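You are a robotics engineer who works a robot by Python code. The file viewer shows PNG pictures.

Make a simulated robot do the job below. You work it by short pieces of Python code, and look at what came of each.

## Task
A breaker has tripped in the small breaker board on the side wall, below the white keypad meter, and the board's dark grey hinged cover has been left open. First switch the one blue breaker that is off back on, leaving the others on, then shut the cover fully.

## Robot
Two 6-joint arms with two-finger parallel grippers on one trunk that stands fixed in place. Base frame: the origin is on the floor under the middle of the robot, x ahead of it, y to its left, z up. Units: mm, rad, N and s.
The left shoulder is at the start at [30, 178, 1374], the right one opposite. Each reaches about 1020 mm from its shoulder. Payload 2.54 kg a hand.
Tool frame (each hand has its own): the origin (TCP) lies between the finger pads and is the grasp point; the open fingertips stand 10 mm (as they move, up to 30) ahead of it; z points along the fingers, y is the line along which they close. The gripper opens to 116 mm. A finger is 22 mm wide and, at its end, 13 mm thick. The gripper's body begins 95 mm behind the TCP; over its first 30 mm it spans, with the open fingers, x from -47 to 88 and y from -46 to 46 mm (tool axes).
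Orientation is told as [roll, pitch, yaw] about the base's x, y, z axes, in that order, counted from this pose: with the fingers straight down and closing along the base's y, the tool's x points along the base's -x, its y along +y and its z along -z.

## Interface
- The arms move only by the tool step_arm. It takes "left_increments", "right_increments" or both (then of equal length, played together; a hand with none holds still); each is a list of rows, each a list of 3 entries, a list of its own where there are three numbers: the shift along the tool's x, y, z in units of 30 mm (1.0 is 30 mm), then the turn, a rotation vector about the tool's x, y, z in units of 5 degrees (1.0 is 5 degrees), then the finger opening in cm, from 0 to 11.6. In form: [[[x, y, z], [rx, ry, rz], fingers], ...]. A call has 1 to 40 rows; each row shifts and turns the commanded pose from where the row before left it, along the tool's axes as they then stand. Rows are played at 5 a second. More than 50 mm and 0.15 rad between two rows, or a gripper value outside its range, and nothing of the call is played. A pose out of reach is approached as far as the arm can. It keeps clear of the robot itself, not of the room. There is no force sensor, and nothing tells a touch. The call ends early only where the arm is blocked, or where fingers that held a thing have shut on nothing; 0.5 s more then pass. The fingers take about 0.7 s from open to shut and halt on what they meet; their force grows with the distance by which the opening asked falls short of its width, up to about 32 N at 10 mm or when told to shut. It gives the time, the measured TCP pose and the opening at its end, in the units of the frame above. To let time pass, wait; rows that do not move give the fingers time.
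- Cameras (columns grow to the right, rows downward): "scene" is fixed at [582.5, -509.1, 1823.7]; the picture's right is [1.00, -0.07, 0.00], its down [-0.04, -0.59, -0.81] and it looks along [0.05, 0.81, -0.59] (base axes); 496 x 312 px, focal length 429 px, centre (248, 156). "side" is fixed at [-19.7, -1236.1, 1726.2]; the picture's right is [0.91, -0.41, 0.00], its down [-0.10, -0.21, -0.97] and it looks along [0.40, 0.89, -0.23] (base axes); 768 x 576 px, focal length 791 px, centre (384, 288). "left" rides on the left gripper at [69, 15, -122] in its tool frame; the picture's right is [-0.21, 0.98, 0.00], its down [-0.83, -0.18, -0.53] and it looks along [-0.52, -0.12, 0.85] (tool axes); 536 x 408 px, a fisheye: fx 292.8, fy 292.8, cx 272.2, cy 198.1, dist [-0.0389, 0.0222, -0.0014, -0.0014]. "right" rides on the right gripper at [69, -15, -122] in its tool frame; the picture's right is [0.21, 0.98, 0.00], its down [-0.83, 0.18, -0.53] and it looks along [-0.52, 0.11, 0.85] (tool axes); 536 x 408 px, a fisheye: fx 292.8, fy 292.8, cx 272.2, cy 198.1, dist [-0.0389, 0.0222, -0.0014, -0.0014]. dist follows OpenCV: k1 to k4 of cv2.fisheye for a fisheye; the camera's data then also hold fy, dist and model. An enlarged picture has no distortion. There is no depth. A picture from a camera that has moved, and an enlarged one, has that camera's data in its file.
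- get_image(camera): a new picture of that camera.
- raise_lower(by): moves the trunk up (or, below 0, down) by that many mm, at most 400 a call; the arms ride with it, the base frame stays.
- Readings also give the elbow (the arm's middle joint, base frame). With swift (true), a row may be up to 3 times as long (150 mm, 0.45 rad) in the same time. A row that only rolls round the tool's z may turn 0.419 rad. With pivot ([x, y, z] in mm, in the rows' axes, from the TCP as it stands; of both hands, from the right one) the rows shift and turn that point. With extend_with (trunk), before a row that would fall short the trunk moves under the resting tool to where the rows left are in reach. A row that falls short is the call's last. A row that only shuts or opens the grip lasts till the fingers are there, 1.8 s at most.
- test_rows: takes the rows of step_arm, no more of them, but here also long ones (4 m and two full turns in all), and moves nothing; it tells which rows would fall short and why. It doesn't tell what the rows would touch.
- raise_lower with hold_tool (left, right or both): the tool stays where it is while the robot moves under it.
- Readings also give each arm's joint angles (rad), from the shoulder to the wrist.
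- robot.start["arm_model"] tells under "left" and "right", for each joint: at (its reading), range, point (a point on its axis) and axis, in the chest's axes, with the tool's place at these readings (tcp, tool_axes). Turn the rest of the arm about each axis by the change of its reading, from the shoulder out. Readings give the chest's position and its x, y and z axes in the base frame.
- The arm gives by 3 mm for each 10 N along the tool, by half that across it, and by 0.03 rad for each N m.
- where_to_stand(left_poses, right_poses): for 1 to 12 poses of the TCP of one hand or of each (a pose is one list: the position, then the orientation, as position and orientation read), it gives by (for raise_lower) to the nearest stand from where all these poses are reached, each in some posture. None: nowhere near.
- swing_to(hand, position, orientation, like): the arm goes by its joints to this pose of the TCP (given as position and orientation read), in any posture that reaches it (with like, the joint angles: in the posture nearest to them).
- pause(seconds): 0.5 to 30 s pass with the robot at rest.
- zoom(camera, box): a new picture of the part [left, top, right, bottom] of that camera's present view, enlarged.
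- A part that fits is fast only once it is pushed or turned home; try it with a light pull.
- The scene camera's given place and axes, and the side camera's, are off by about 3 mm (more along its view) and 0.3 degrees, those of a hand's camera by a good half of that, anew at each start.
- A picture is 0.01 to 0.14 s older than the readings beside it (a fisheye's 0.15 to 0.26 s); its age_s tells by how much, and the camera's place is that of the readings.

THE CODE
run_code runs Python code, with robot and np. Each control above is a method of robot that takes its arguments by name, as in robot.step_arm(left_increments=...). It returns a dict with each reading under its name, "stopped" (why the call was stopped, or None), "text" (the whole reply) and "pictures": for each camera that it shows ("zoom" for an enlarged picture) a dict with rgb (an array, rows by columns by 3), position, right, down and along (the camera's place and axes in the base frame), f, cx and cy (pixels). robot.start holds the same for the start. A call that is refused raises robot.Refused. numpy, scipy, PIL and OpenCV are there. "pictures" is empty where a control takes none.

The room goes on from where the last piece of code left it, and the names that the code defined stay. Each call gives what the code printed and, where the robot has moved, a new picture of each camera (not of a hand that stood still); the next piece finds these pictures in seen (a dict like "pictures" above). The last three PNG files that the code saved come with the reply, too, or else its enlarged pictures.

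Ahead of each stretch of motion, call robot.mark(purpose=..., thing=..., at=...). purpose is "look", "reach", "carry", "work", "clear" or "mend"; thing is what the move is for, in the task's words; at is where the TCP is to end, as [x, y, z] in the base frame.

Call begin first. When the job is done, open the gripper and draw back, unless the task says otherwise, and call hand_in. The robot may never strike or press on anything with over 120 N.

Request:
begin()

```text
The code runs in /workdir/runs/start0.
clock: 0.0
left_position: [492.4, 316.8, 1442.7]
left_orientation: [0.001, 0.001, 0.0]
left_finger_gap: 116.0
left_joint angles: [0.291, 0.152, 0.0, 1.672, 0.0, 1.569, -0.291]
left_elbow: [77.3, 192.1, 1721.5]
right_position: [530.2, -53.2, 1446.5]
right_orientation: [-0.001, 0.0, 0.001]
right_finger_gap: 116.2
right_joint angles: [-0.246, 0.246, 0.0, 1.637, 0.0, 1.569, 0.246]
right_elbow: [110.6, -159.1, 1716.8]
trunk travel left (down, up): [-422.0, 118.0]
chest position: [3.1, 2.2, 1373.1]
chest axes: [[1.0, 0.0, -0.0026], [0.0, 1.0, -0.0007], [0.0026, 0.0007, 1.0]]
at 0 s; pictures: scene, right, left, side
```

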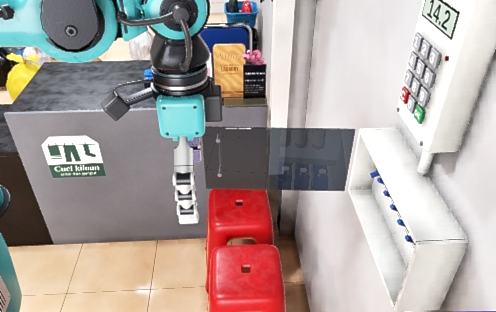

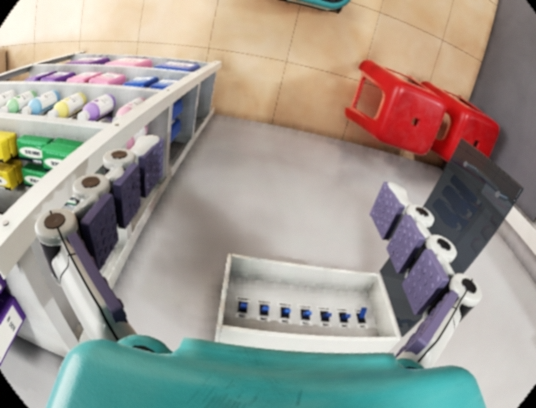

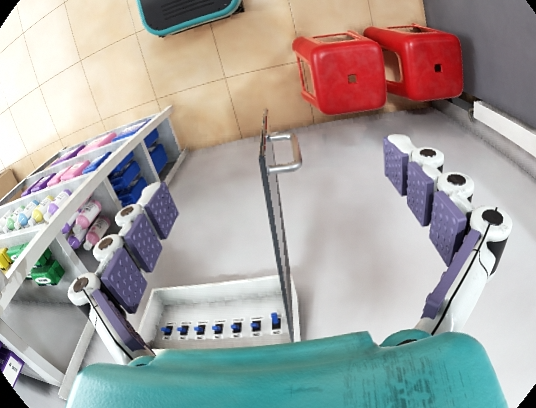

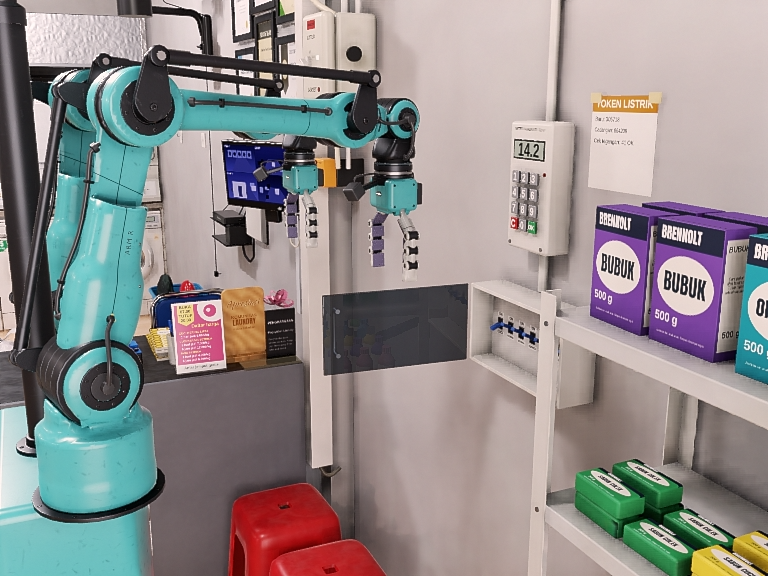

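```python
import json
print({k:v for k,v in robot.start.items() if k not in ('pictures','text')})
for k,p in robot.start['pictures'].items():
    print(k,{a:b for a,b in p.items() if a!='rgb'},p['rgb'].shape)
z1=robot.zoom(camera='side',box=[460,270,600,410])
z2=robot.zoom(camera='scene',box=[340,120,480,312])
z3=robot.zoom(camera='right',box=[210,240,410,360])
for z in (z1,z2,z3): print(z['text'], {a:b for a,b in z['pictures']['zoom'].items() if a!='rgb'}, z['pictures']['zoom']['rgb'].shape)
```

```text
{'stopped': None, 'clock': 0.0, 'left_position': [492.4, 316.8, 1442.7], 'left_orientation': [0.001, 0.001, 0.0], 'left_finger_gap': 116.0, 'left_joint angles': [0.291, 0.152, 0.0, 1.672, 0.0, 1.569, -0.291], 'left_elbow': [77.3, 192.1, 1721.5], 'right_position': [530.2, -53.2, 1446.5], 'right_orientation': [-0.001, 0.0, 0.001], 'right_finger_gap': 116.2, 'right_joint angles': [-0.246, 0.246, 0.0, 1.637, 0.0, 1.569, 0.246], 'right_elbow': [110.6, -159.1, 1716.8], 'trunk travel left (down, up)': [-422.0, 118.0], 'chest position': [3.1, 2.2, 1373.1], 'chest axes': [[1.0, 0.0, -0.0026], [0.0, 1.0, -0.0007], [0.0026, 0.0007, 1.0]], 'arm_model': {'left': {'at': [0.29095, 0.15184, 0.0, 1.6722, 0.00035, 1.56923, -0.29095], 'range': [[-2.25147, 2.25147], [-0.90757, 1.46608], [0.0, 0.0], [0.48869, 2.9147], [-2.86234, 2.86234], [-2.00713, 2.00713], [-3.00197, 3.00197]], 'point': [[26.9, 177.3, -162.2], [26.4, 177.2, 1.5], [41.5, 181.7, 106.4], [76.8, 192.3, 351.2], [387.9, 285.5, 319.0], [483.7, 314.2, 319.3], [484.0, 314.2, 254.3]], 'axis': [[-0.0026, -0.0007, 1.0], [0.0, 0.0, 0.0], [0.0, 0.0, 0.0], [0.0, 0.0, 0.0], [-0.958, -0.2869, -0.0027], [-0.2869, 0.958, -0.0004], [-0.0042, -0.0008, 1.0]], 'slides': [False, False, False, False, False, False, False], 'tcp': [484.8, 314.4, 74.3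], 'tool_axes': [[-1.0, 0.0, -0.0042], [0.0, 1.0, 0.0008], [0.0042, 0.0008, -1.0]]}, 'right': {'at': [-0.24574, 0.24644, 0.0, 1.63677, -0.00052, 1.56923, 0.24574], 'range': [[-2.25147, 2.25147], [-0.90757, 1.46608], [0.0, 0.0], [0.48869, 2.9147], [-2.86234, 2.86234], [-2.00713, 2.00713], [-3.00197, 3.00197]], 'point': [[26.9, -179.0, -162.5], [26.4, -179.1, 1.3], [51.3, -172.8, 104.2], [109.2, -158.3, 344.4], [425.2, -79.0, 323.8], [522.2, -54.7, 324.0], [522.4, -54.7, 259.0]], 'axis': [[0.0026, 0.0007, -1.0], [0.0, 0.0, 0.0], [0.0, 0.0, 0.0], [0.0, 0.0, 0.0], [0.97, 0.2433, 0.0027], [-0.2433, 0.9699, -0.0004], [0.0042, 0.0006, -1.0]], 'slides': [False, False, False, False, False, False, False], 'tcp': [523.2, -54.6, 79.0], 'tool_axes': [[-1.0, 0.0, -0.0042], [0.0, 1.0, 0.0006], [0.0042, 0.0006, -1.0]]}}}
scene {'position': array([ 582.5, -509.1, 1823.7]), 'right': array([ 0.9977, -0.0671,  0.    ]), 'down': array([-0.0396, -0.5891, -0.8071]), 'along': array([ 0.0541,  0.8053, -0.5904]), 'f': 428.6, 'cx': 248.0, 'cy': 156.0, 'age_s': 0.101} (312, 496, 3)
right {'position': array([ 462.6,  -68.1, 1569.1]), 'right': array([-0.2142,  0.9768, -0.001 ]), 'down': array([0.8261, 0.1817, 0.5333]), 'along': array([ 0.5212,  0.1135, -0.8459]), 'f': 292.8, 'cx': 272.2, 'cy': 198.1, 'fy': 292.8, 'dist': array([-0.0389,  0.0222, -0.0014, -0.0014]), 'model': 'fisheye', 'age_s': 0.217} (408, 536, 3)
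left {'position': array([ 423.9,  331.7, 1565.8]), 'right': array([ 0.2144,  0.9767, -0.0012]), 'down': array([ 0.8255, -0.1806,  0.5348]), 'along': array([ 0.5222, -0.1156, -0.845 ]), 'f': 292.8, 'cx': 272.2, 'cy': 198.1, 'fy': 292.8, 'dist': array([-0.0389,  0.0222, -0.0014, -0.0014]), 'model': 'fisheye', 'age_s': 0.201} (408, 536, 3)
side {'position': array([  -19.7, -1236.1,  1726.2]), 'right': array([ 0.9122, -0.4097,  0.    ]), 'down': array([-0.0956, -0.2128, -0.9724]), 'along': array([ 0.3984,  0.887 , -0.2333]), 'f': 791.3, 'cx': 384.0, 'cy': 288.0, 'age_s': 0.099} (576, 768, 3)
4.11 times; it has an f, cx and cy of its own {'position': array([  -19.7, -1236.1,  1726.2]), 'right': array([ 0.9122, -0.4097,  0.    ]), 'down': array([-0.0956, -0.2128, -0.9724]), 'along': array([ 0.3984,  0.887 , -0.2333]), 'f': 3255.5, 'cx': -216.7, 'cy': 74.1, 'age_s': 0.099} (576, 768, 3)
1.63 times; it has an f, cx and cy of its own {'position': array([ 582.5, -509.1, 1823.7]), 'right': array([ 0.9977, -0.0671,  0.    ]), 'down': array([-0.0396, -0.5891, -0.8071]), 'along': array([ 0.0541,  0.8053, -0.5904]), 'f': 696.5, 'cx': 93.0, 'cy': 58.5, 'age_s': 0.101} (312, 496, 3)
2.20 times; it has an f, cx and cy of its own {'position': array([ 462.6,  -68.1, 1569.1]), 'right': array([-0.2142,  0.9768, -0.001 ]), 'down': array([0.8261, 0.1817, 0.5333]), 'along': array([ 0.5212,  0.1135, -0.8459]), 'f': 643.1, 'cx': 157.4, 'cy': -1.2, 'age_s': 0.217} (536, 536, 3)
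at 0 s; pictures: 002_zoom.png, 003_zoom.png, 004_zoom.png
```

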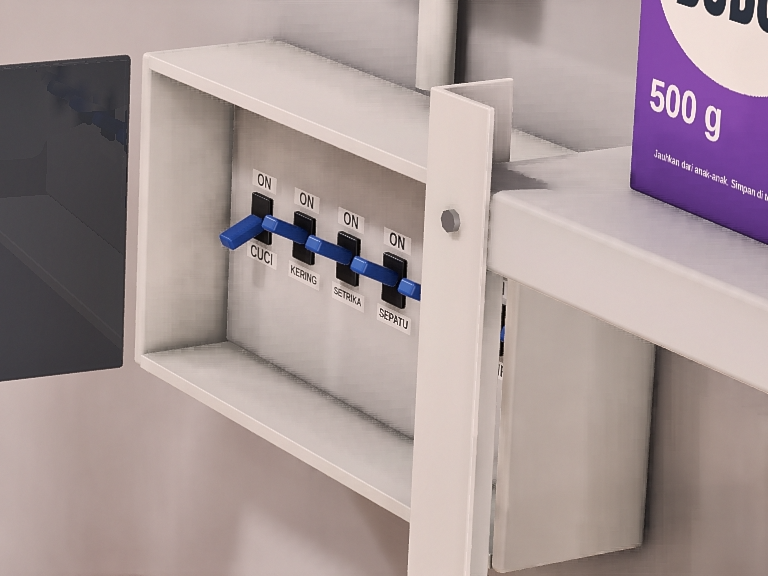

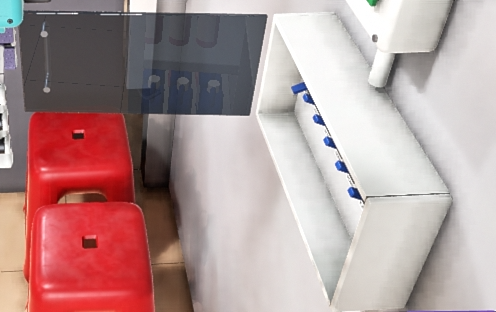

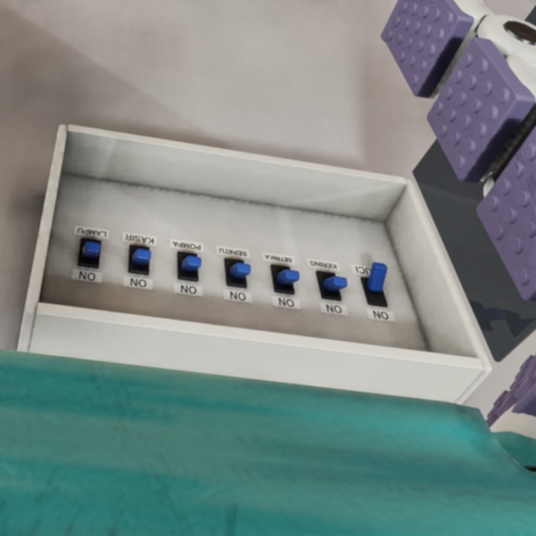

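```python
from PIL import Image, ImageDraw
import cv2
Z={}
def zm(name,cam,box):
    r=robot.zoom(camera=cam,box=box); p=r['pictures']['zoom']; Z[name]=p; return p
def grid(p,fn,scale=1,step=50,crop=None):
    im=Image.fromarray(p['rgb'].astype(np.uint8))
    x0=y0=0
    if crop: im=im.crop(crop); x0,y0=crop[:2]
    w,h=im.size
    im=im.resize((int(w*scale),int(h*scale)),Image.BICUBIC)
    d=ImageDraw.Draw(im)
    for x in range((x0//step+1)*step,x0+w,step):
        X=(x-x0)*scale; d.line([(X,0),(X,8)],fill=(255,0,0)); d.text((X+2,8),str(x),fill=(255,0,0))
    for y in range((y0//step+1)*step,y0+h,step):
        Y=(y-y0)*scale; d.line([(0,Y),(8,Y)],fill=(255,0,0)); d.text((10,Y-4),str(y),fill=(255,0,0))
    im.save(fn)
Z['side1']=z1['pictures']['zoom'];Z['scene1']=z2['pictures']['zoom'];Z['right1']=z3['pictures']['zoom']
zm('left1','left',[140,255,320,365])
zm('scene2','scene',[335,118,435,218])
zm('side2','side',[465,275,561,371])
for k in ('left1','scene2','side2'): print({a:b for a,b in Z[k].items() if a!='rgb'}, Z[k]['rgb'].shape)
```

```text
{'position': array([ 423.9,  331.7, 1565.8]), 'right': array([ 0.2144,  0.9767, -0.0012]), 'down': array([ 0.8255, -0.1806,  0.5348]), 'along': array([ 0.5222, -0.1156, -0.845 ]), 'f': 711.6, 'cx': 401.8, 'cy': -56.6, 'age_s': 0.201} (536, 536, 3)
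{'position': array([ 582.5, -509.1, 1823.7]), 'right': array([ 0.9977, -0.0671,  0.    ]), 'down': array([-0.0396, -0.5891, -0.8071]), 'along': array([ 0.0541,  0.8053, -0.5904]), 'f': 1337.3, 'cx': -179.4, 'cy': 118.6, 'age_s': 0.101} (312, 496, 3)
{'position': array([  -19.7, -1236.1,  1726.2]), 'right': array([ 0.9122, -0.4097,  0.    ]), 'down': array([-0.0956, -0.2128, -0.9724]), 'along': array([ 0.3984,  0.887 , -0.2333]), 'f': 4747.6, 'cx': -390.0, 'cy': 78.0, 'age_s': 0.099} (576, 768, 3)
at 0 s; pictures: 005_zoom.png, 006_zoom.png, 007_zoom.png
```

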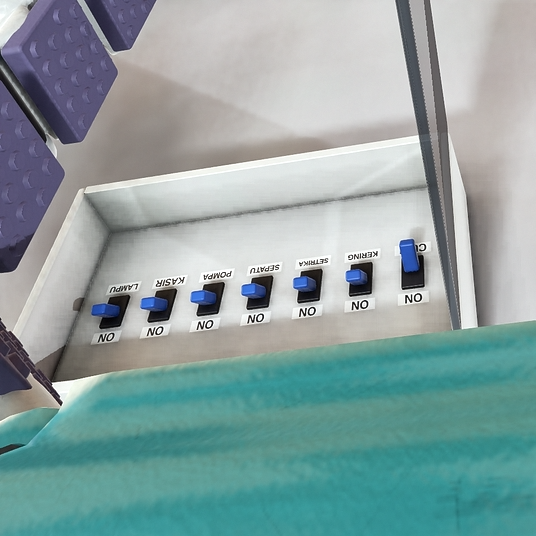

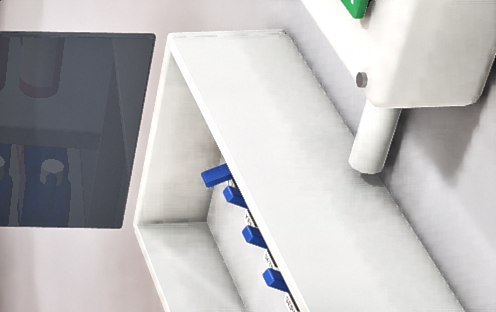

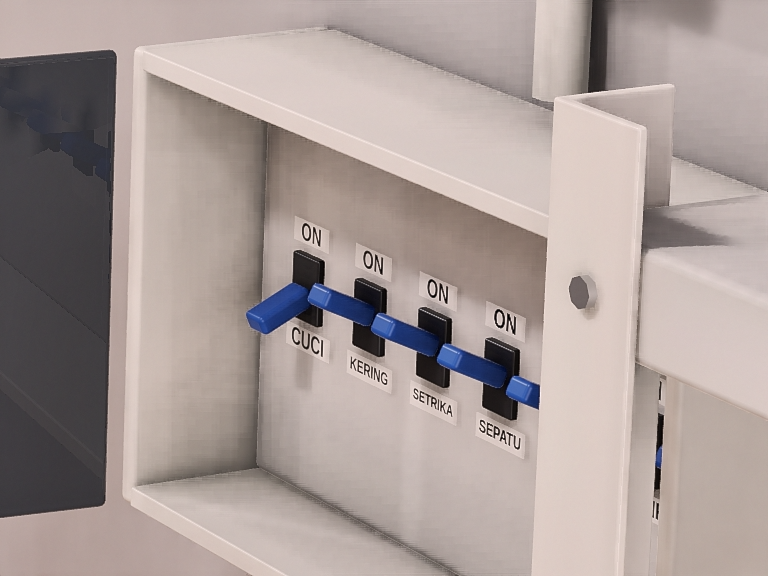

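```python
S=robot.start['pictures']
def ray(p,u,v):
    if p.get('model')=='fisheye':
        K=np.array([[p['f'],0,p['cx']],[0,p['fy'],p['cy']],[0,0,1]])
        x,y=cv2.fisheye.undistortPoints(np.array([[[u,v]]],float),K,np.array(p['dist']))[0,0]
    else: x=(u-p['cx'])/p['f']; y=(v-p['cy'])/p['f']
    d=p['right']*x+p['down']*y+p['along']; return np.array(p['position'],float),d/np.linalg.norm(d)
def proj(p,X):
    d=np.array(X,float)-p['position']; c=np.array([d@p['right'],d@p['down'],d@p['along']])
    if p.get('model')=='fisheye':
        r=np.hypot(c[0],c[1]); th=np.arctan2(r,c[2]); k=p['dist']
        td=th*(1+k[0]*th**2+k[1]*th**4+k[2]*th**6+k[3]*th**8)
        return np.array([p['cx']+p['f']*td*c[0]/max(r,1e-9),p['cy']+p['fy']*td*c[1]/max(r,1e-9)])
    return np.array([p['cx']+p['f']*c[0]/c[2],p['cy']+p['f']*c[1]/c[2]])
def tri(obs,name=''):
    A=np.zeros((3,3));b=np.zeros(3)
    for p,u,v in obs:
        o,d=ray(p,u,v); M=np.eye(3)-np.outer(d,d); A+=M;b+=M@o
    X=np.linalg.solve(A,b)
    res=[]
    for p,u,v in obs:
        o,d=ray(p,u,v); res.append(round(float(np.linalg.norm(np.cross(X-o,d))),1))
    print(name,X.round(1),res); return X
P={}
P['off_tip']=tri([(Z['side2'],256,321),(Z['scene2'],205,180),(Z['left1'],406,246),(Z['right1'],378,267)],'offtip')
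P['t2']=tri([(Z['side2'],317,294),(Z['scene2'],227,194),(Z['left1'],354,277),(Z['right1'],339,283)],'t2')
P['t3']=tri([(Z['side2'],380,325),(Z['scene2'],247,233),(Z['left1'],301,284),(Z['right1'],292,276)],'t3')
P['t4']=tri([(Z['side2'],447,357),(Z['scene2'],267,276),(Z['left1'],249,290),(Z['right1'],242,269)],'t4')
P['t7']=tri([(Z['left1'],99,310),(Z['right1'],91,248)],'t7')
P['FLT']=tri([(Z['side2'],136,48),(Z['scene2'],168,33),(Z['right1'],492,369)],'front left top')
P['FLB']=tri([(Z['side2'],124,498),(Z['scene2'],134,228),(Z['right1'],412,179)],'front left bot')
P['FRB']=tri([(Z['side1'],497,571),(Z['scene1'],331,307),(Z['right1'],60,125),(Z['left1'],80,188)],'front right bot')
P['FRT']=tri([(Z['scene1'],366,197),(Z['right1'],24,313)],'front right top')
P['BLB']=tri([(Z['side2'],258,467),(Z['scene2'],207,221),(Z['right1'],385,221)],'back left bot inner')
P['BLT']=tri([(Z['side2'],330,28),(Z['scene2'],286,31)],'back left top outer')
P['ON1']=tri([(Z['side2'],312,235),(Z['left1'],413,298),(Z['right1'],380,314)],'ON1')
P['ON2']=tri([(Z['side2'],373,262),(Z['left1'],361,305),(Z['right1'],333,308)],'ON2')
P['ON4']=tri([(Z['side2'],505,319),(Z['left1'],256,318),(Z['right1'],238,296)],'ON4')
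P['ON7']=tri([(Z['left1'],106,337),(Z['right1'],87,276)],'ON7')
P['cHT']=tri([(Z['side2'],116,51),(Z['scene2'],155,34)],'cover hinge top')
P['cHB']=tri([(Z['side2'],105,505),(Z['scene2'],122,228)],'cover hinge bot')
zm('side3','side',[310,275,410,385]); zm('scene3','scene',[190,115,290,200]); zm('left3','left',[235,95,325,200])
```

```text
offtip [ 908.3  227.  1219.7] [4.2, 4.0, 3.4, 1.3]
t2 [ 908.1  186.  1240.7] [4.1, 4.1, 3.2, 1.2]
t3 [ 908.1  144.3 1240.7] [3.9, 3.7, 3.2, 1.2]
t4 [ 907.8  101.8 1240.6] [3.5, 2.9, 3.1, 1.6]
t7 [ 911.6  -24.9 1239.3] [2.0, 2.0]
front left top [ 877.9  271.8 1317.1] [3.5, 3.7, 0.9]
front left bot [ 877.8  271.9 1137.9] [4.0, 5.4, 2.1]
front right bot [ 876.6  -65.6 1142. ] [2.2, 1.4, 2.1, 1.7]
front right top [ 874.   -67.7 1321.7] [1.0, 1.0]
back left bot inner [ 933.7  266.3 1145. ] [3.4, 4.2, 2.2]
back left top outer [ 959.   263.1 1320.3] [3.5, 3.5]
ON1 [ 928.6  228.3 1251.5] [0.8, 2.3, 2.3]
ON2 [ 929.3  187.1 1251.4] [1.2, 2.5, 2.7]
ON4 [ 929.   103.1 1252. ] [0.7, 2.0, 2.1]
ON7 [ 931.7  -23.9 1250.5] [1.8, 1.8]
cover hinge top [ 867.5  268.  1318.7] [3.3, 3.3]
cover hinge bot [ 867.5  267.1 1139.9] [3.5, 3.5]
at 0 s; pictures: 008_zoom.png, 009_zoom.png, 010_zoom.png
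```

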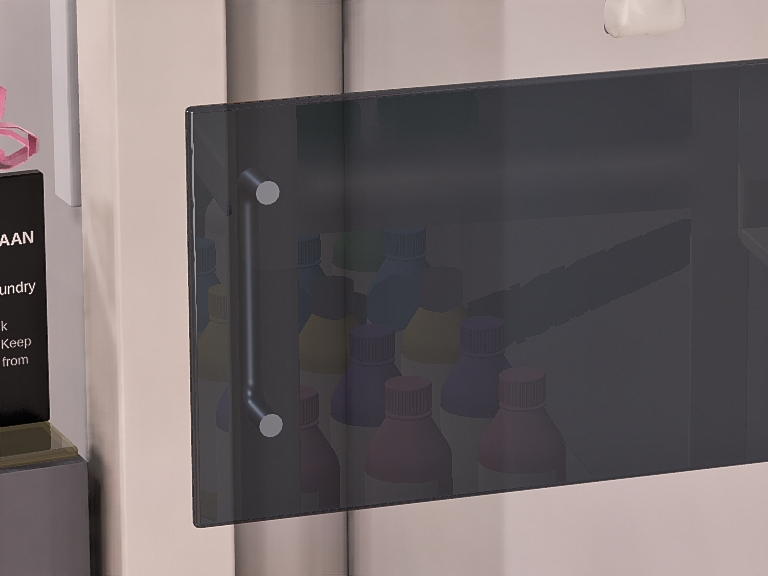

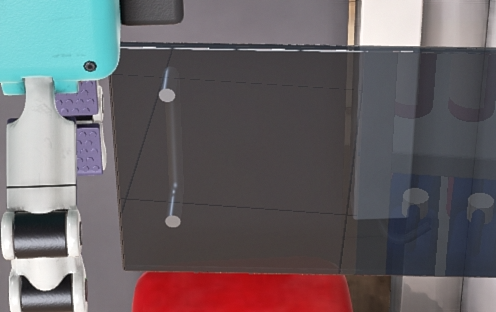

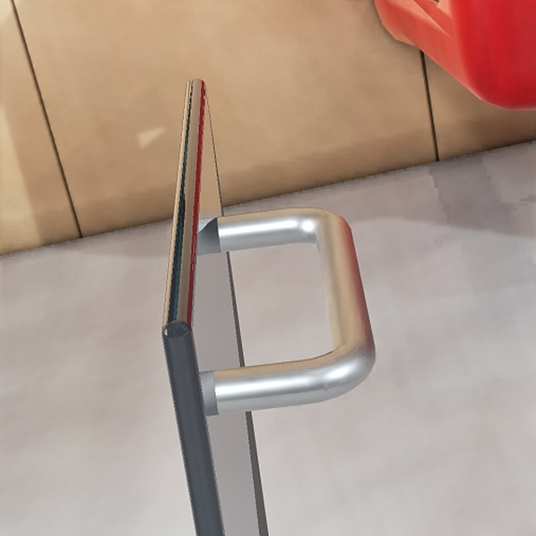

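```python
from scipy.optimize import least_squares
from scipy.spatial.transform import Rotation as Rot
OBS={
'off_tip':[('side2',256,321),('scene2',205,180),('left1',406,246),('right1',378,267)],
't2':[('side2',317,294),('scene2',227,194),('left1',354,277),('right1',339,283)],
't3':[('side2',380,325),('scene2',247,233),('left1',301,284),('right1',292,276)],
't4':[('side2',447,357),('scene2',267,276),('left1',249,290),('right1',242,269)],
't7':[('left1',99,310),('right1',91,248)],
'FLT':[('side2',136,48),('scene2',168,33),('right1',492,369)],
'FLB':[('side2',124,498),('scene2',134,228),('right1',412,179)],
'FRB':[('side1',497,571),('scene1',331,307),('right1',60,125),('left1',80,188)],
'FRT':[('scene1',366,197),('right1',24,313)],
'BLB':[('side2',258,467),('scene2',207,221),('right1',385,221)],
'BLT':[('side2',330,28),('scene2',286,31)],
'ON1':[('side2',312,235),('left1',413,298),('right1',380,314)],
'ON2':[('side2',373,262),('left1',361,305),('right1',333,308)],
'ON4':[('side2',505,319),('left1',256,318),('right1',238,296)],
'ON7':[('left1',106,337),('right1',87,276)],
'cHT':[('side2',116,51),('scene2',155,34)],
'cHB':[('side2',105,505),('scene2',122,228)],
'cET':[('side3',188,107),('left3',176,328)],
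'cEB':[('side3',196,527),('scene3',124,270),('left3',197,81)],
'hT':[('side3',268,192),('scene3',167,95)],
'hB':[('side3',271,425),('scene3',173,221)],
'barT':[('side3',248,178),('left3',354,362)],
'barB':[('side3',251,399),('left3',330,226)],
}
def camof(k): return k.rstrip('0123456789')
def adj(p,dp,dr):
    q=dict(p); R=Rot.from_rotvec(dr).as_matrix()
    q['position']=p['position']+dp
    for a in ('right','down','along'): q[a]=R@p[a]
    return q
cams=['side','scene','left','right']
names=list(OBS)
X0=np.array([tri([(Z[k],u,v) for k,u,v in OBS[n]],n) for n in names])
sig={'side':(3,np.radians(.3)),'scene':(3,np.radians(.3)),'left':(1.8,np.radians(.2)),'right':(1.8,np.radians(.2))}
def res(x):
    C={c:x[6*i:6*i+6] for i,c in enumerate(cams)}; X=x[24:].reshape(-1,3); r=[]
    for c in cams: r+=list(C[c][:3]/sig[c][0])+list(C[c][3:]/sig[c][1])
    for n,Xi in zip(names,X):
        for k,u,v in OBS[n]:
            c=C[camof(k)]; r+=list((proj(adj(Z[k],c[:3],c[3:]),Xi)-[u,v])/(2.0 if k!='left3' else 5))
    return np.array(r)
sol=least_squares(res,np.r_[np.zeros(24),X0.ravel()],loss='soft_l1')
CADJ={c:sol.x[6*i:6*i+6] for i,c in enumerate(cams)}
for c in cams: print(c,CADJ[c][:3].round(1),np.degrees(CADJ[c][3:]).round(2))
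P={n:X for n,X in zip(names,sol.x[24:].reshape(-1,3))}
for n in P: print(n,P[n].round(1))
print(np.abs(sol.fun[24:]).max(), np.sqrt(np.mean(sol.fun[24:]**2)))
zm('side4','side',[340,150,440,290]); zm('side5','side',[250,130,340,260]);zm('scene4','scene',[95,60,235,235])
```

```text
off_tip [ 908.3  227.  1219.7] [4.2, 4.0, 3.4, 1.3]
t2 [ 908.1  186.  1240.7] [4.1, 4.1, 3.2, 1.2]
t3 [ 908.1  144.3 1240.7] [3.9, 3.7, 3.2, 1.2]
t4 [ 907.8  101.8 1240.6] [3.5, 2.9, 3.1, 1.6]
t7 [ 911.6  -24.9 1239.3] [2.0, 2.0]
FLT [ 877.9  271.8 1317.1] [3.5, 3.7, 0.9]
FLB [ 877.8  271.9 1137.9] [4.0, 5.4, 2.1]
FRB [ 876.6  -65.6 1142. ] [2.2, 1.4, 2.1, 1.7]
FRT [ 874.   -67.7 1321.7] [1.0, 1.0]
BLB [ 933.7  266.3 1145. ] [3.4, 4.2, 2.2]
BLT [ 959.   263.1 1320.3] [3.5, 3.5]
ON1 [ 928.6  228.3 1251.5] [0.8, 2.3, 2.3]
ON2 [ 929.3  187.1 1251.4] [1.2, 2.5, 2.7]
ON4 [ 929.   103.1 1252. ] [0.7, 2.0, 2.1]
ON7 [ 931.7  -23.9 1250.5] [1.8, 1.8]
cHT [ 867.5  268.  1318.7] [3.3, 3.3]
cHB [ 867.5  267.1 1139.9] [3.5, 3.5]
cET [ 528.4  298.6 1320.9] [1.3, 1.3]
cEB [ 531.2  298.9 1139.3] [3.8, 3.2, 0.9]
hT [ 566.1  304.5 1276.6] [3.5, 3.5]
hB [ 565.9  304.2 1176.4] [3.3, 3.3]
barT [ 564.3  329.6 1279.1] [0.2, 0.2]
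barB [ 566.   329.8 1183.1] [2.1, 2.1]
side [0.7 0.1 0.4] [-0.07 -0.04 -0.03]
scene [-1.3 -1.6  0.8] [ 0.17 -0.09  0.26]
left [-0.3 -0.3 -0.6] [-0.01  0.17 -0.08]
right [0.5 0.9 0.2] [ 0.06 -0.06 -0.03]
off_tip [ 906.5  227.  1220.4]
t2 [ 906.3  186.1 1241.6]
t3 [ 906.5  144.5 1241.2]
t4 [ 906.4  102.2 1241. ]
t7 [ 908.7  -24.2 1240.3]
FLT [ 876.8  271.4 1318.8]
FLB [ 877.2  271.6 1140.3]
FRB [ 876.2  -65.8 1141.3]
FRT [ 871.3  -66.9 1324. ]
BLB [ 933.5  266.1 1147. ]
BLT [ 960.   267.2 1319.8]
ON1 [ 929.7  227.8 1250.8]
ON2 [ 930.   186.6 1250.8]
ON4 [ 930.   102.5 1251.4]
ON7 [ 928.8  -23.3 1251.4]
cHT [ 867.1  269.6 1319.1]
cHB [ 867.7  269.7 1139.6]
cET [ 528.9  297.6 1319.4]
cEB [ 529.6  298.3 1140. ]
hT [ 564.2  300.9 1279. ]
hB [ 564.3  301.5 1178.5]
barT [ 565.3  328.6 1277.8]
barB [ 566.1  328.9 1181.5]
1.8487918185054752 0.4065490830208404
at 0 s; pictures: 011_zoom.png, 012_zoom.png, 013_zoom.png
```

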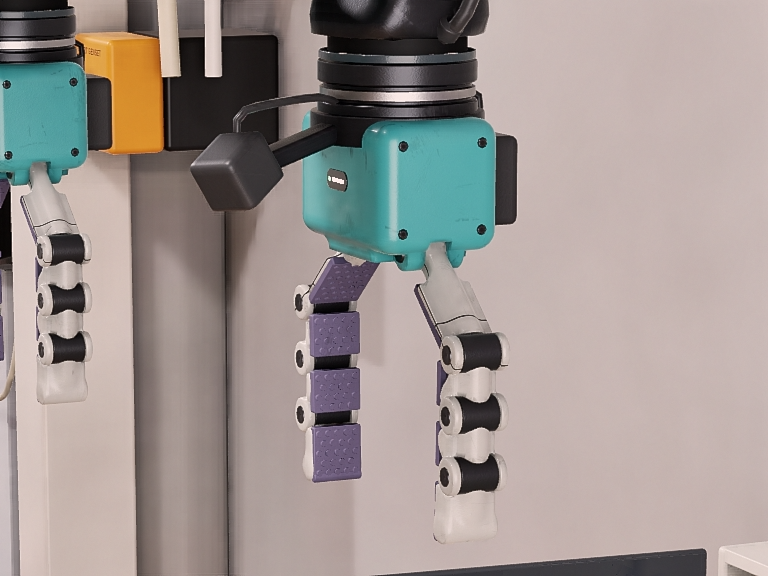

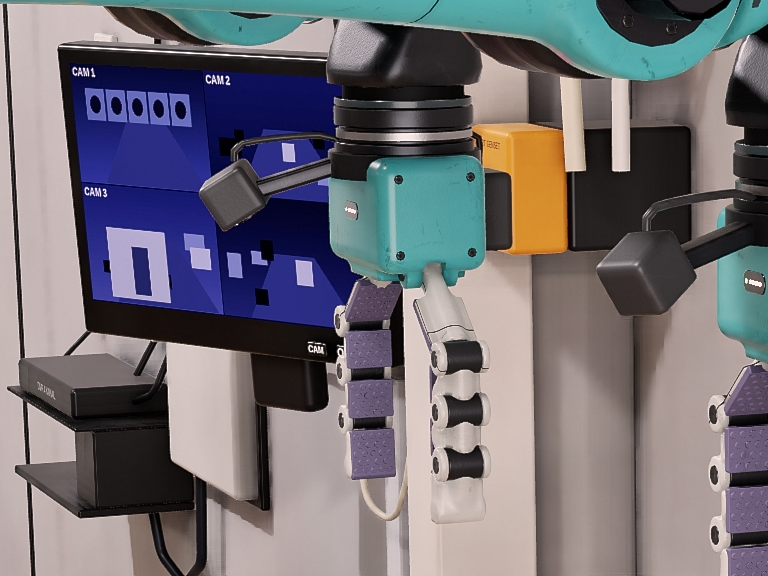

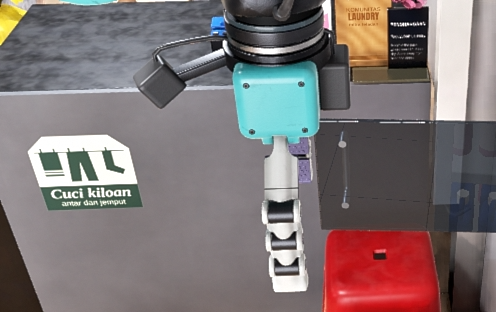

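```python
from scipy.spatial.transform import Slerp
R0=np.diag([-1.,1,-1])
def Rof(o): return Rot.from_euler('xyz',o).as_matrix()@R0
def Rdir(yaw,down,roll=0):  # degrees; down = angle of fingers below horizontal
    return Rof([0,-np.radians(90-down),np.radians(yaw)])@Rot.from_rotvec([0,0,np.radians(roll)]).as_matrix()
def pose(r,h): return np.array(r[h+'_position'],float),Rof(r[h+'_orientation'])
def rows_from(start,poses,fing):
    p,R=start; out=[]
    for i,(q,Q) in enumerate(poses):
        f=fing[i] if hasattr(fing,'__len__') else fing
        out.append([(R.T@(q-p)/30).tolist(),(np.degrees(Rot.from_matrix(R.T@Q).as_rotvec())/5).tolist(),float(f)])
        p,R=q,Q
    return out
def ease(t): return t*t*(3-2*t)
def line(a,b,n,e=True):
    sl=Slerp([0,1],Rot.from_matrix([a[1],b[1]])); out=[]
    for i in range(1,n+1):
        s=ease(i/n) if e else i/n
        out.append((a[0]+(b[0]-a[0])*s,sl(s).as_matrix()))
    return out
def mx(rows): return max(np.linalg.norm(r[0])*30 for r in rows),max(np.radians(np.linalg.norm(r[1])*5) for r in rows)
last=robot.start
Rr=Rdir(20,10); d=Rr[:,2]; print(Rr.round(3))
pre=np.array([916,229,1198.])-67*d
a=pose(last,'right')
path=line(a,(pre,Rr),17)
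rows=rows_from(a,path,0.0); print(pre,mx(rows))
print(robot.test_rows(right_increments=rows)['text'])
def A(k,p): c=CADJ[k]; return adj(p,c[:3],c[3:])
# shelf post top, from side view and floor line
for n,(u,v) in {'posttop':(547,291)}.items():
    o,dd=ray(S['side'],u,v)
    for y in (-400,-300,-250,-200): print(n,(o+dd*(y-o[1])/dd[1]).round())
tri([(S['right'],219,63),(S['left'],170,107)],'shelf foot')
```

```text
[[-0.163 -0.342  0.925]
 [-0.059  0.94   0.337]
 [-0.985 -0.    -0.174]]
[ 853.99708925  206.43278605 1209.6344279 ] (np.float64(42.11630231823192), np.float64(0.12621259457075973))
every row is in reach
posttop [ 591. -400. 1479.]
posttop [ 664. -300. 1450.]
posttop [ 701. -250. 1435.]
posttop [ 737. -200. 1420.]
shelf foot [ 664.3 -309.8   20.6] [1.9, 1.9]
at 0 s; pictures: scene, side
```

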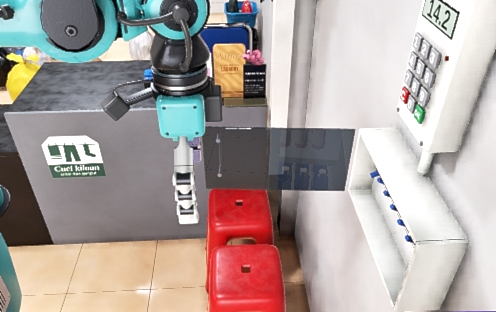

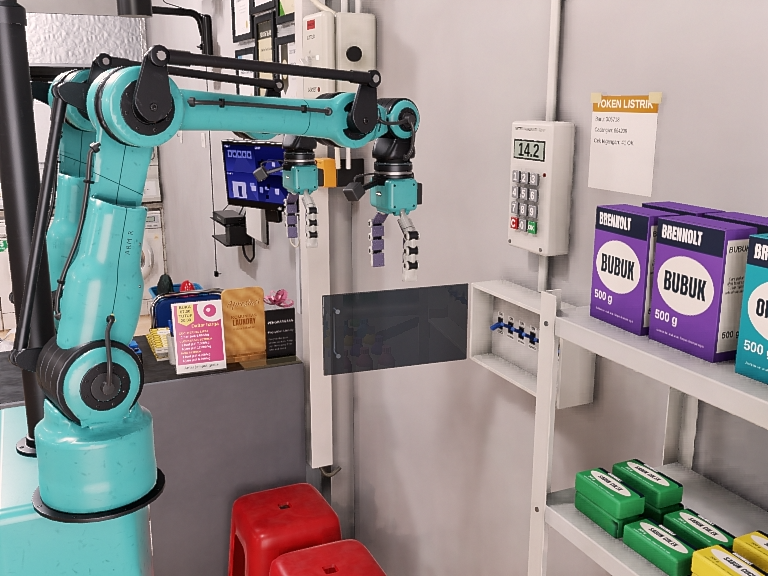

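```python
robot.mark(purpose='reach',thing='the blue breaker that is off',at=pre.round(1).tolist())
last=robot.step_arm(right_increments=rows); print(last['text'])
cmdR=(pre.copy(),Rr.copy())
zm('side6','side',[445,285,541,381]); zm('scene6','scene',[325,150,405,215]); zm('right6','right',[200,130,380,310])
```

```text
clock: 4.1
left_position: [492.3, 315.9, 1442.8]
left_orientation: [-0.001, 0.001, 0.0]
left_finger_gap: 116.0
left_joint angles: [0.29, 0.15, 0.0, 1.67, 0.0, 1.569, -0.29]
left_elbow: [82.1, 192.9, 1724.3]
right_position: [854.1, 207.6, 1210.4]
right_orientation: [0.003, -1.396, 0.345]
right_finger_gap: 0.0
right_joint angles: [-0.469, 1.244, 0.0, 2.358, -0.607, 0.208, 0.618]
right_elbow: [331.0, -26.4, 1485.5]
right joints allow a turn about the tool's z of: [2.443, -3.665]
trunk travel left (down, up): [-422.0, 118.0]
chest position: [5.0, 2.1, 1372.8]
chest axes: [[1.0, 0.0, -0.0033], [0.0, 1.0, -0.0014], [0.0033, 0.0014, 1.0]]
at 4 s; pictures: scene, right, side, 017_zoom.png, 018_zoom.png, 019_zoom.png
```

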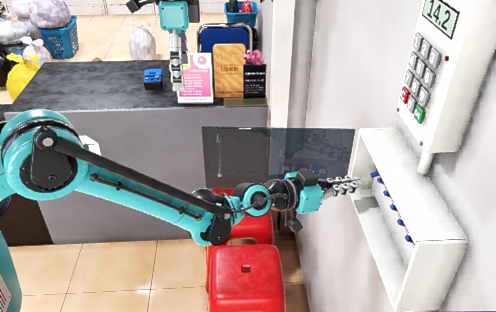

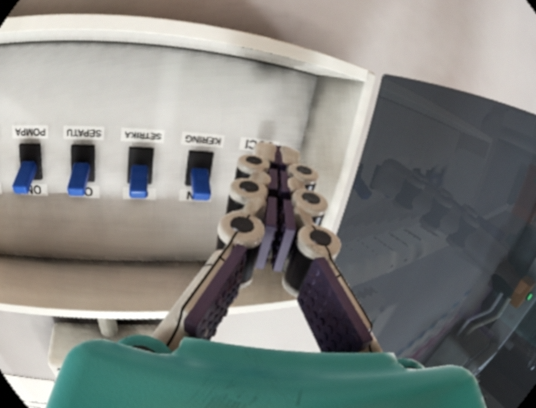

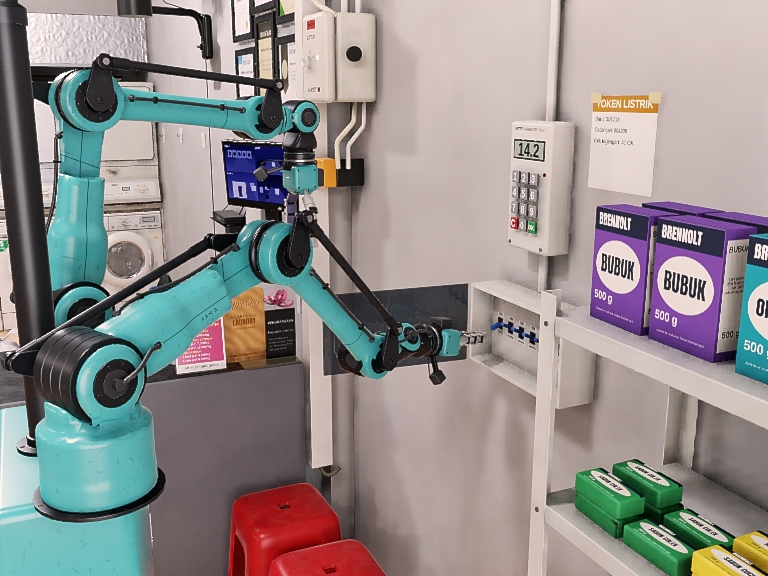

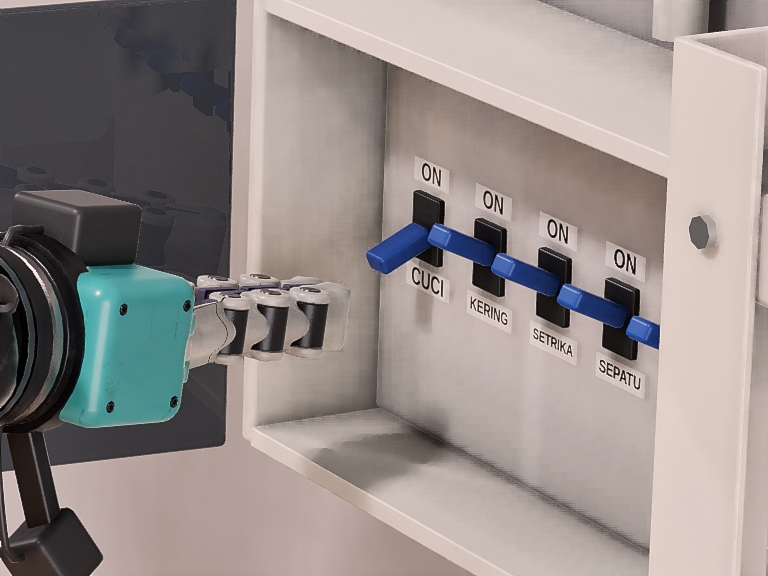

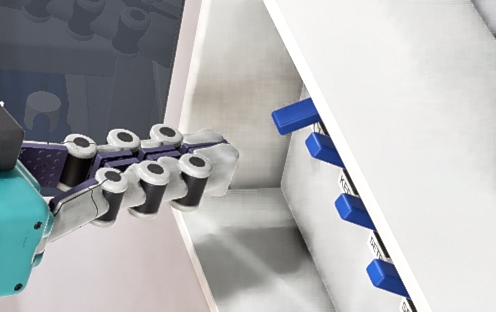

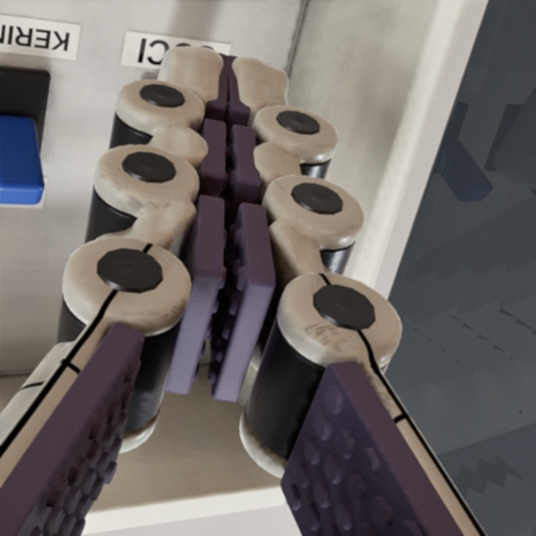

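```python
p,R=pose(last,'right')
def ontool(pic,u,v,x):
    o,dd=ray(pic,u,v); o=R.T@(o-p); dd=R.T@dd; return (o+dd*(x-o[0])/dd[0]).round(1)
print('hand',ontool(A('right',Z['right6']),228,57,11),ontool(Z['right6'],228,57,11),ontool(Z['right6'],162,95,13),ontool(Z['right6'],298,122,13))
print('scene',ontool(A('scene',Z['scene6']),226,143,-11),ontool(A('scene',Z['scene6']),166,131,-13),ontool(A('scene',Z['scene6']),197,161,-13))
X=tri([(A('scene',Z['scene6']),197,161),(A('side',Z['side6']),311,290)],'knuckle'); print(R.T@(X-p))
X=tri([(A('scene',Z['scene6']),239,152),(A('side',Z['side6']),350,290)],'tip corner'); print(R.T@(X-p))
zm('right7','right',[100,120,260,220]); zm('left7','left',[225,280,305,360])
def overlay(pic,pts,fn,scale=1.5):
    im=Image.fromarray(pic['rgb'].astype(np.uint8)); im=im.resize((int(im.size[0]*scale),int(im.size[1]*scale)),Image.BICUBIC); dr=ImageDraw.Draw(im)
    for n,X in pts.items():
        u,v=proj(pic,X)*scale; dr.ellipse([u-3,v-3,u+3,v+3],outline=(255,0,0)); dr.text((u+5,v),n,fill=(255,0,0))
    im.save(fn)
pts={k:P[k] for k in ('off_tip','t2','t3','t4','ON1','ON2')}
for sx in (-11,11):
    for sy in (-13,0,13): pts[' '*(len(pts))]=p+R@[sx,sy,22]
overlay(A('right',Z['right7']),pts,'a.png');overlay(A('left',Z['left7']),pts,'b.png');overlay(A('scene',Z['scene6']),pts,'c.png',2)
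```

```text
hand [11.   0.7 24.9] [11.   0.2 25.5] [ 13.  -12.1  -2.1] [13.  11.4 -2.1]
scene [-11.    1.   26.7] [-13.   13.1  -0.3] [-13.  -10.8   0.3]
knuckle [ 860.8  199.3 1222.1] [0.2, 0.2]
[-12.13602847 -10.04350098   1.41859338]
tip corner [ 885.2  211.9 1215.7] [0.4, 0.4]
[-10.57118316  -6.5170363   29.2748398 ]
at 4 s; pictures: a.png, b.png, c.png
```

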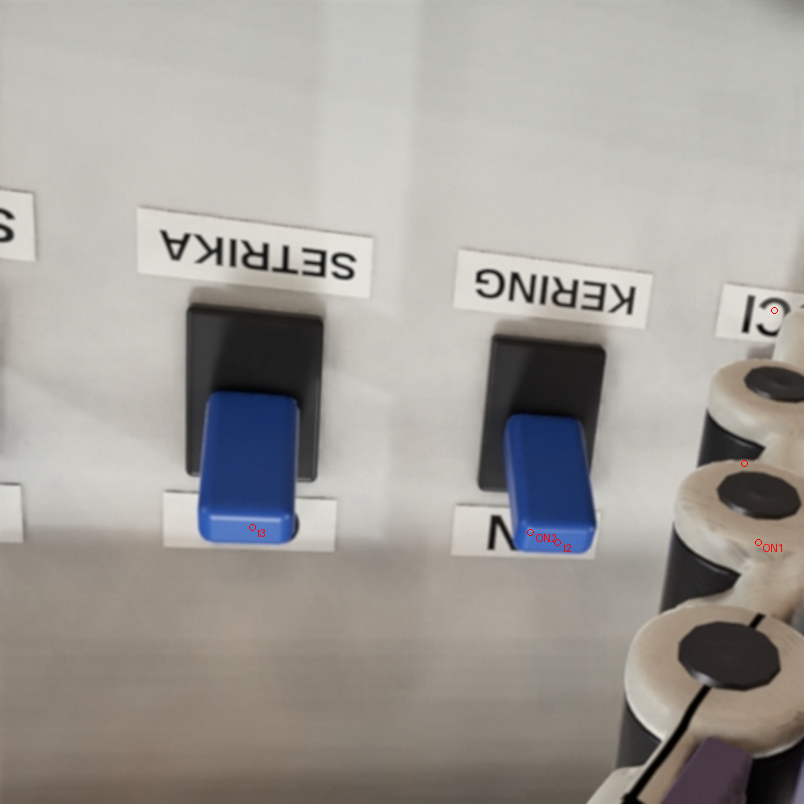

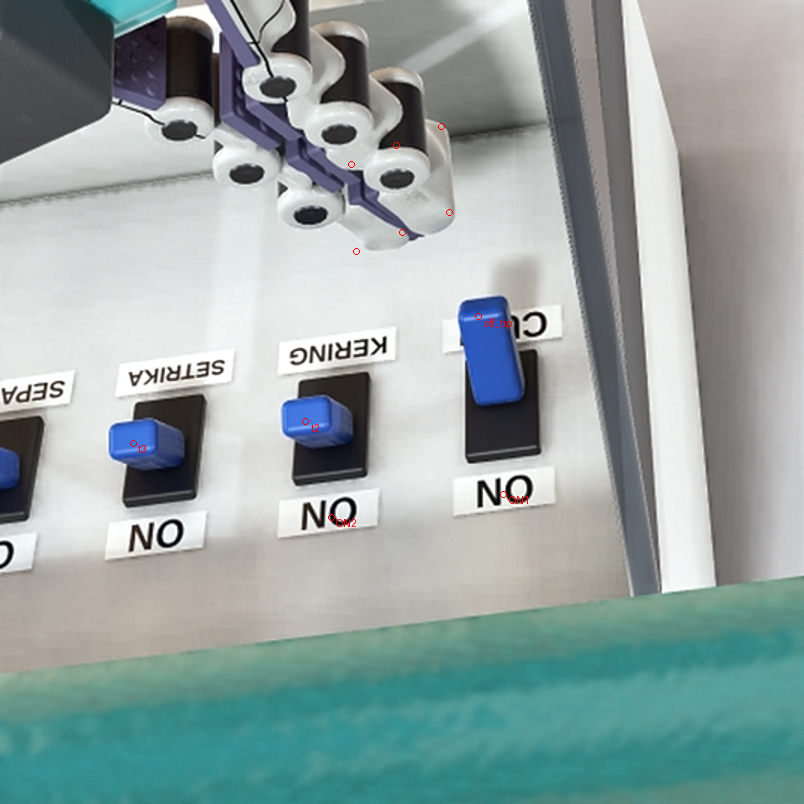

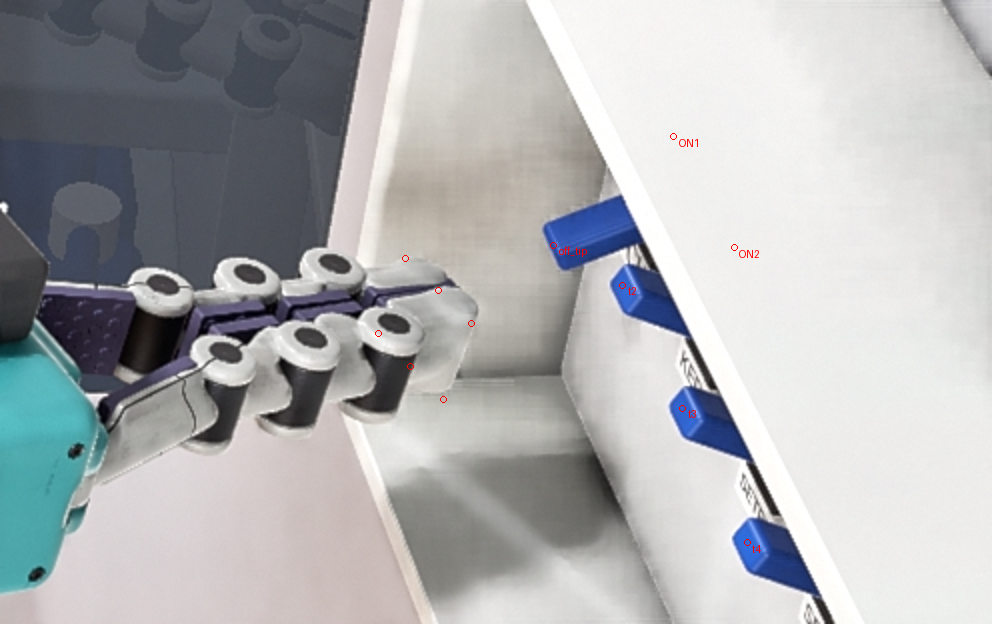

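```python
a=pose(last,'right'); R=a[1]; e=R@[-11,0,26]; print(a[0]+e)
under=np.array([916.5,229.5,1211])-e
rows1=rows_from(a,line(a,(under,R),5),0)
Es=[(916.3,1213.5),(915.7,1217),(914.8,1221),(914.2,1225),(914.0,1228.5),(914.2,1231.3),(914.4,1232.8)]
lift=[(np.array([x,229.5,z])-e,R) for x,z in Es]
rows2=rows_from((under,R),lift,0)
print(robot.test_rows(right_increments=rows1+rows2)['text'])
robot.mark(purpose='work',thing='the blue breaker that is off',at=lift[-1][0].round(1).tolist())
last=robot.step_arm(right_increments=rows1+rows2); print(last['text']); print(lift[-1][0])
zm('side8','side',[445,285,541,381]); zm('scene8','scene',[335,150,415,215]); zm('left8','left',[225,280,305,360])
```

```text
[ 879.96889235  216.97945336 1216.71080526]
every row is in reach
clock: 6.8
left_position: [492.4, 315.4, 1442.9]
left_orientation: [-0.001, 0.001, 0.0]
left_finger_gap: 116.0
left_joint angles: [0.29, 0.15, 0.0, 1.67, 0.0, 1.569, -0.291]
left_elbow: [81.4, 190.2, 1726.2]
right_position: [888.6, 218.4, 1225.9]
right_orientation: [0.01, -1.394, 0.338]
right_finger_gap: 0.0
right_joint angles: [-0.463, 1.3, 0.0, 2.215, -0.578, 0.208, 0.588]
right_elbow: [333.0, -24.6, 1468.7]
right joints allow a turn about the tool's z of: [2.443, -3.665]
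trunk travel left (down, up): [-422.0, 118.0]
chest position: [5.1, 1.7, 1372.7]
chest axes: [[1.0, -0.0001, -0.0034], [0.0001, 1.0, -0.0011], [0.0034, 0.0011, 1.0]]
[ 888.53110765  220.12054664 1226.48919474]
at 7 s; pictures: scene, right, side, 025_zoom.png, 026_zoom.png, 027_zoom.png
```

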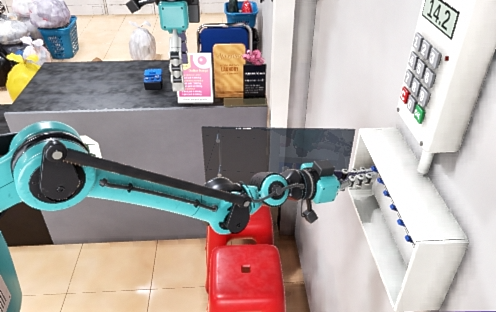

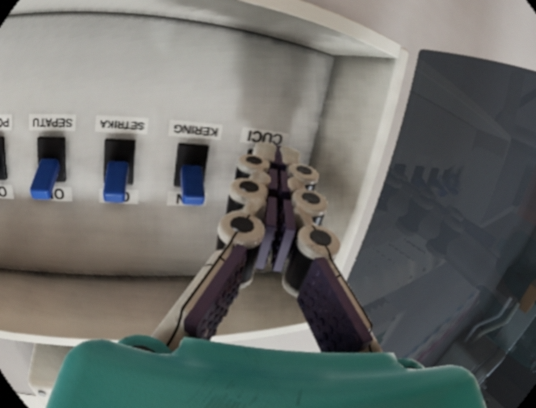

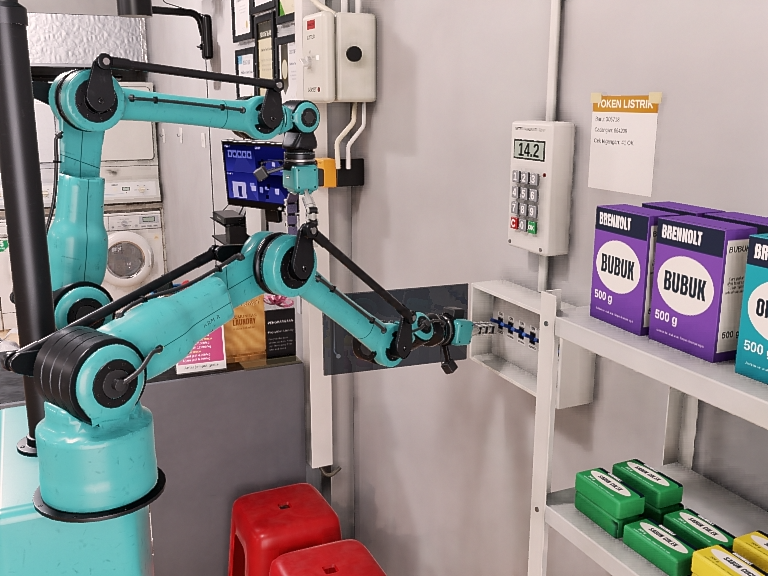

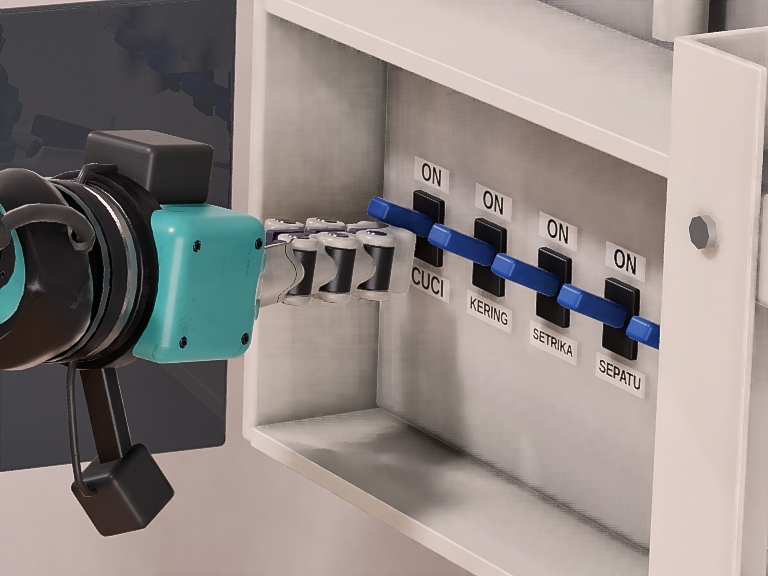

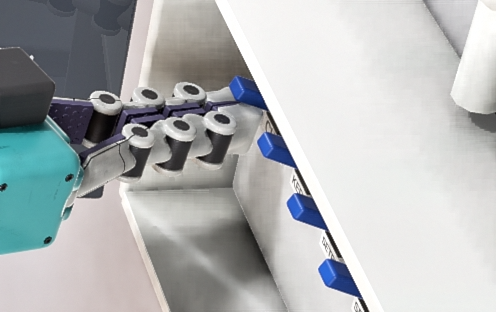

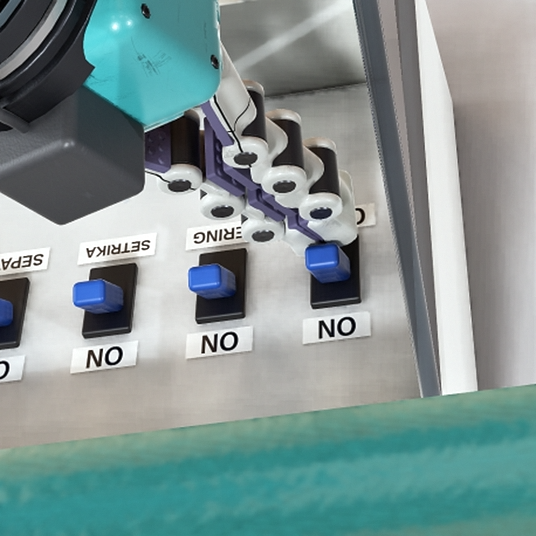

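```python
def bez(pts,s):
    pts=[np.array(q,float) for q in pts]
    while len(pts)>1: pts=[(1-s)*a+s*b for a,b in zip(pts[:-1],pts[1:])]
    return pts[0]
a=pose(last,'right'); park=np.array([510,-120,1400.]); Rp=Rdir(5,80)
sl=Slerp([0,1],Rot.from_matrix([a[1],Rp])); n=19; path=[];fing=[]
for i in range(1,n+1):
    s=ease(i/n)
    q=bez([a[0],a[0]+[-190,-65,-12],park],s)
    path.append((q,sl(np.clip((s-0.08)/0.92,0,1)).as_matrix())); fing.append(0 if q[0]>740 else 11.6)
    print(q.round(),fing[-1])
rows=rows_from(a,path,fing); print(mx(rows))
t=robot.test_rows(right_increments=rows)['text']; print(t)
if 'every row is in reach' in t and mx(rows)[0]<50:
    robot.mark(purpose='clear',thing='the blue breaker',at=park.tolist())
    last=robot.step_arm(right_increments=rows); print(last['text'])
    zm('side9','side',[465,275,561,371]); zm('left9','left',[140,255,320,365])
```

```text
[ 886.  217. 1226.] 0
[ 877.  214. 1225.] 0
[ 863.  209. 1225.] 0
[ 845.  201. 1226.] 0
[ 824.  190. 1228.] 0
[ 799.  176. 1231.] 0
[ 772.  159. 1237.] 0
[ 743.  138. 1246.] 0
[ 714.  114. 1257.] 11.6
[ 684.   88. 1271.] 11.6
[ 655.   59. 1287.] 11.6
[ 626.   28. 1304.] 11.6
[ 599.   -2. 1323.] 11.6
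[ 575.  -32. 1342.] 11.6
[ 553.  -60. 1360.] 11.6
[ 535.  -84. 1376.] 11.6
[ 522. -103. 1389.] 11.6
[ 513. -116. 1397.] 11.6
[ 510. -120. 1400.] 11.6
(np.float64(45.28501356517702), np.float64(0.10659306321952162))
every row is in reach
clock: 11.9
left_position: [491.7, 315.4, 1443.9]
left_orientation: [-0.001, 0.001, 0.0]
left_finger_gap: 116.0
left_joint angles: [0.291, 0.155, 0.0, 1.67, 0.0, 1.571, -0.291]
left_elbow: [81.2, 193.0, 1724.3]
right_position: [509.2, -119.9, 1400.2]
right_orientation: [-0.002, -0.175, 0.086]
right_finger_gap: 115.7
right_joint angles: [-0.124, 0.058, 0.0, 1.826, -0.009, 1.395, 0.037]
right_elbow: [54.6, -177.5, 1726.0]
right joints allow a turn about the tool's z of: [2.967, -2.967]
trunk travel left (down, up): [-422.0, 118.0]
chest position: [3.5, 0.6, 1372.4]
chest axes: [[1.0, 0.0, -0.0023], [0.0, 1.0, -0.0005], [0.0023, 0.0005, 1.0]]
at 12 s; pictures: scene, right, side, 031_zoom.png, 032_zoom.png
```

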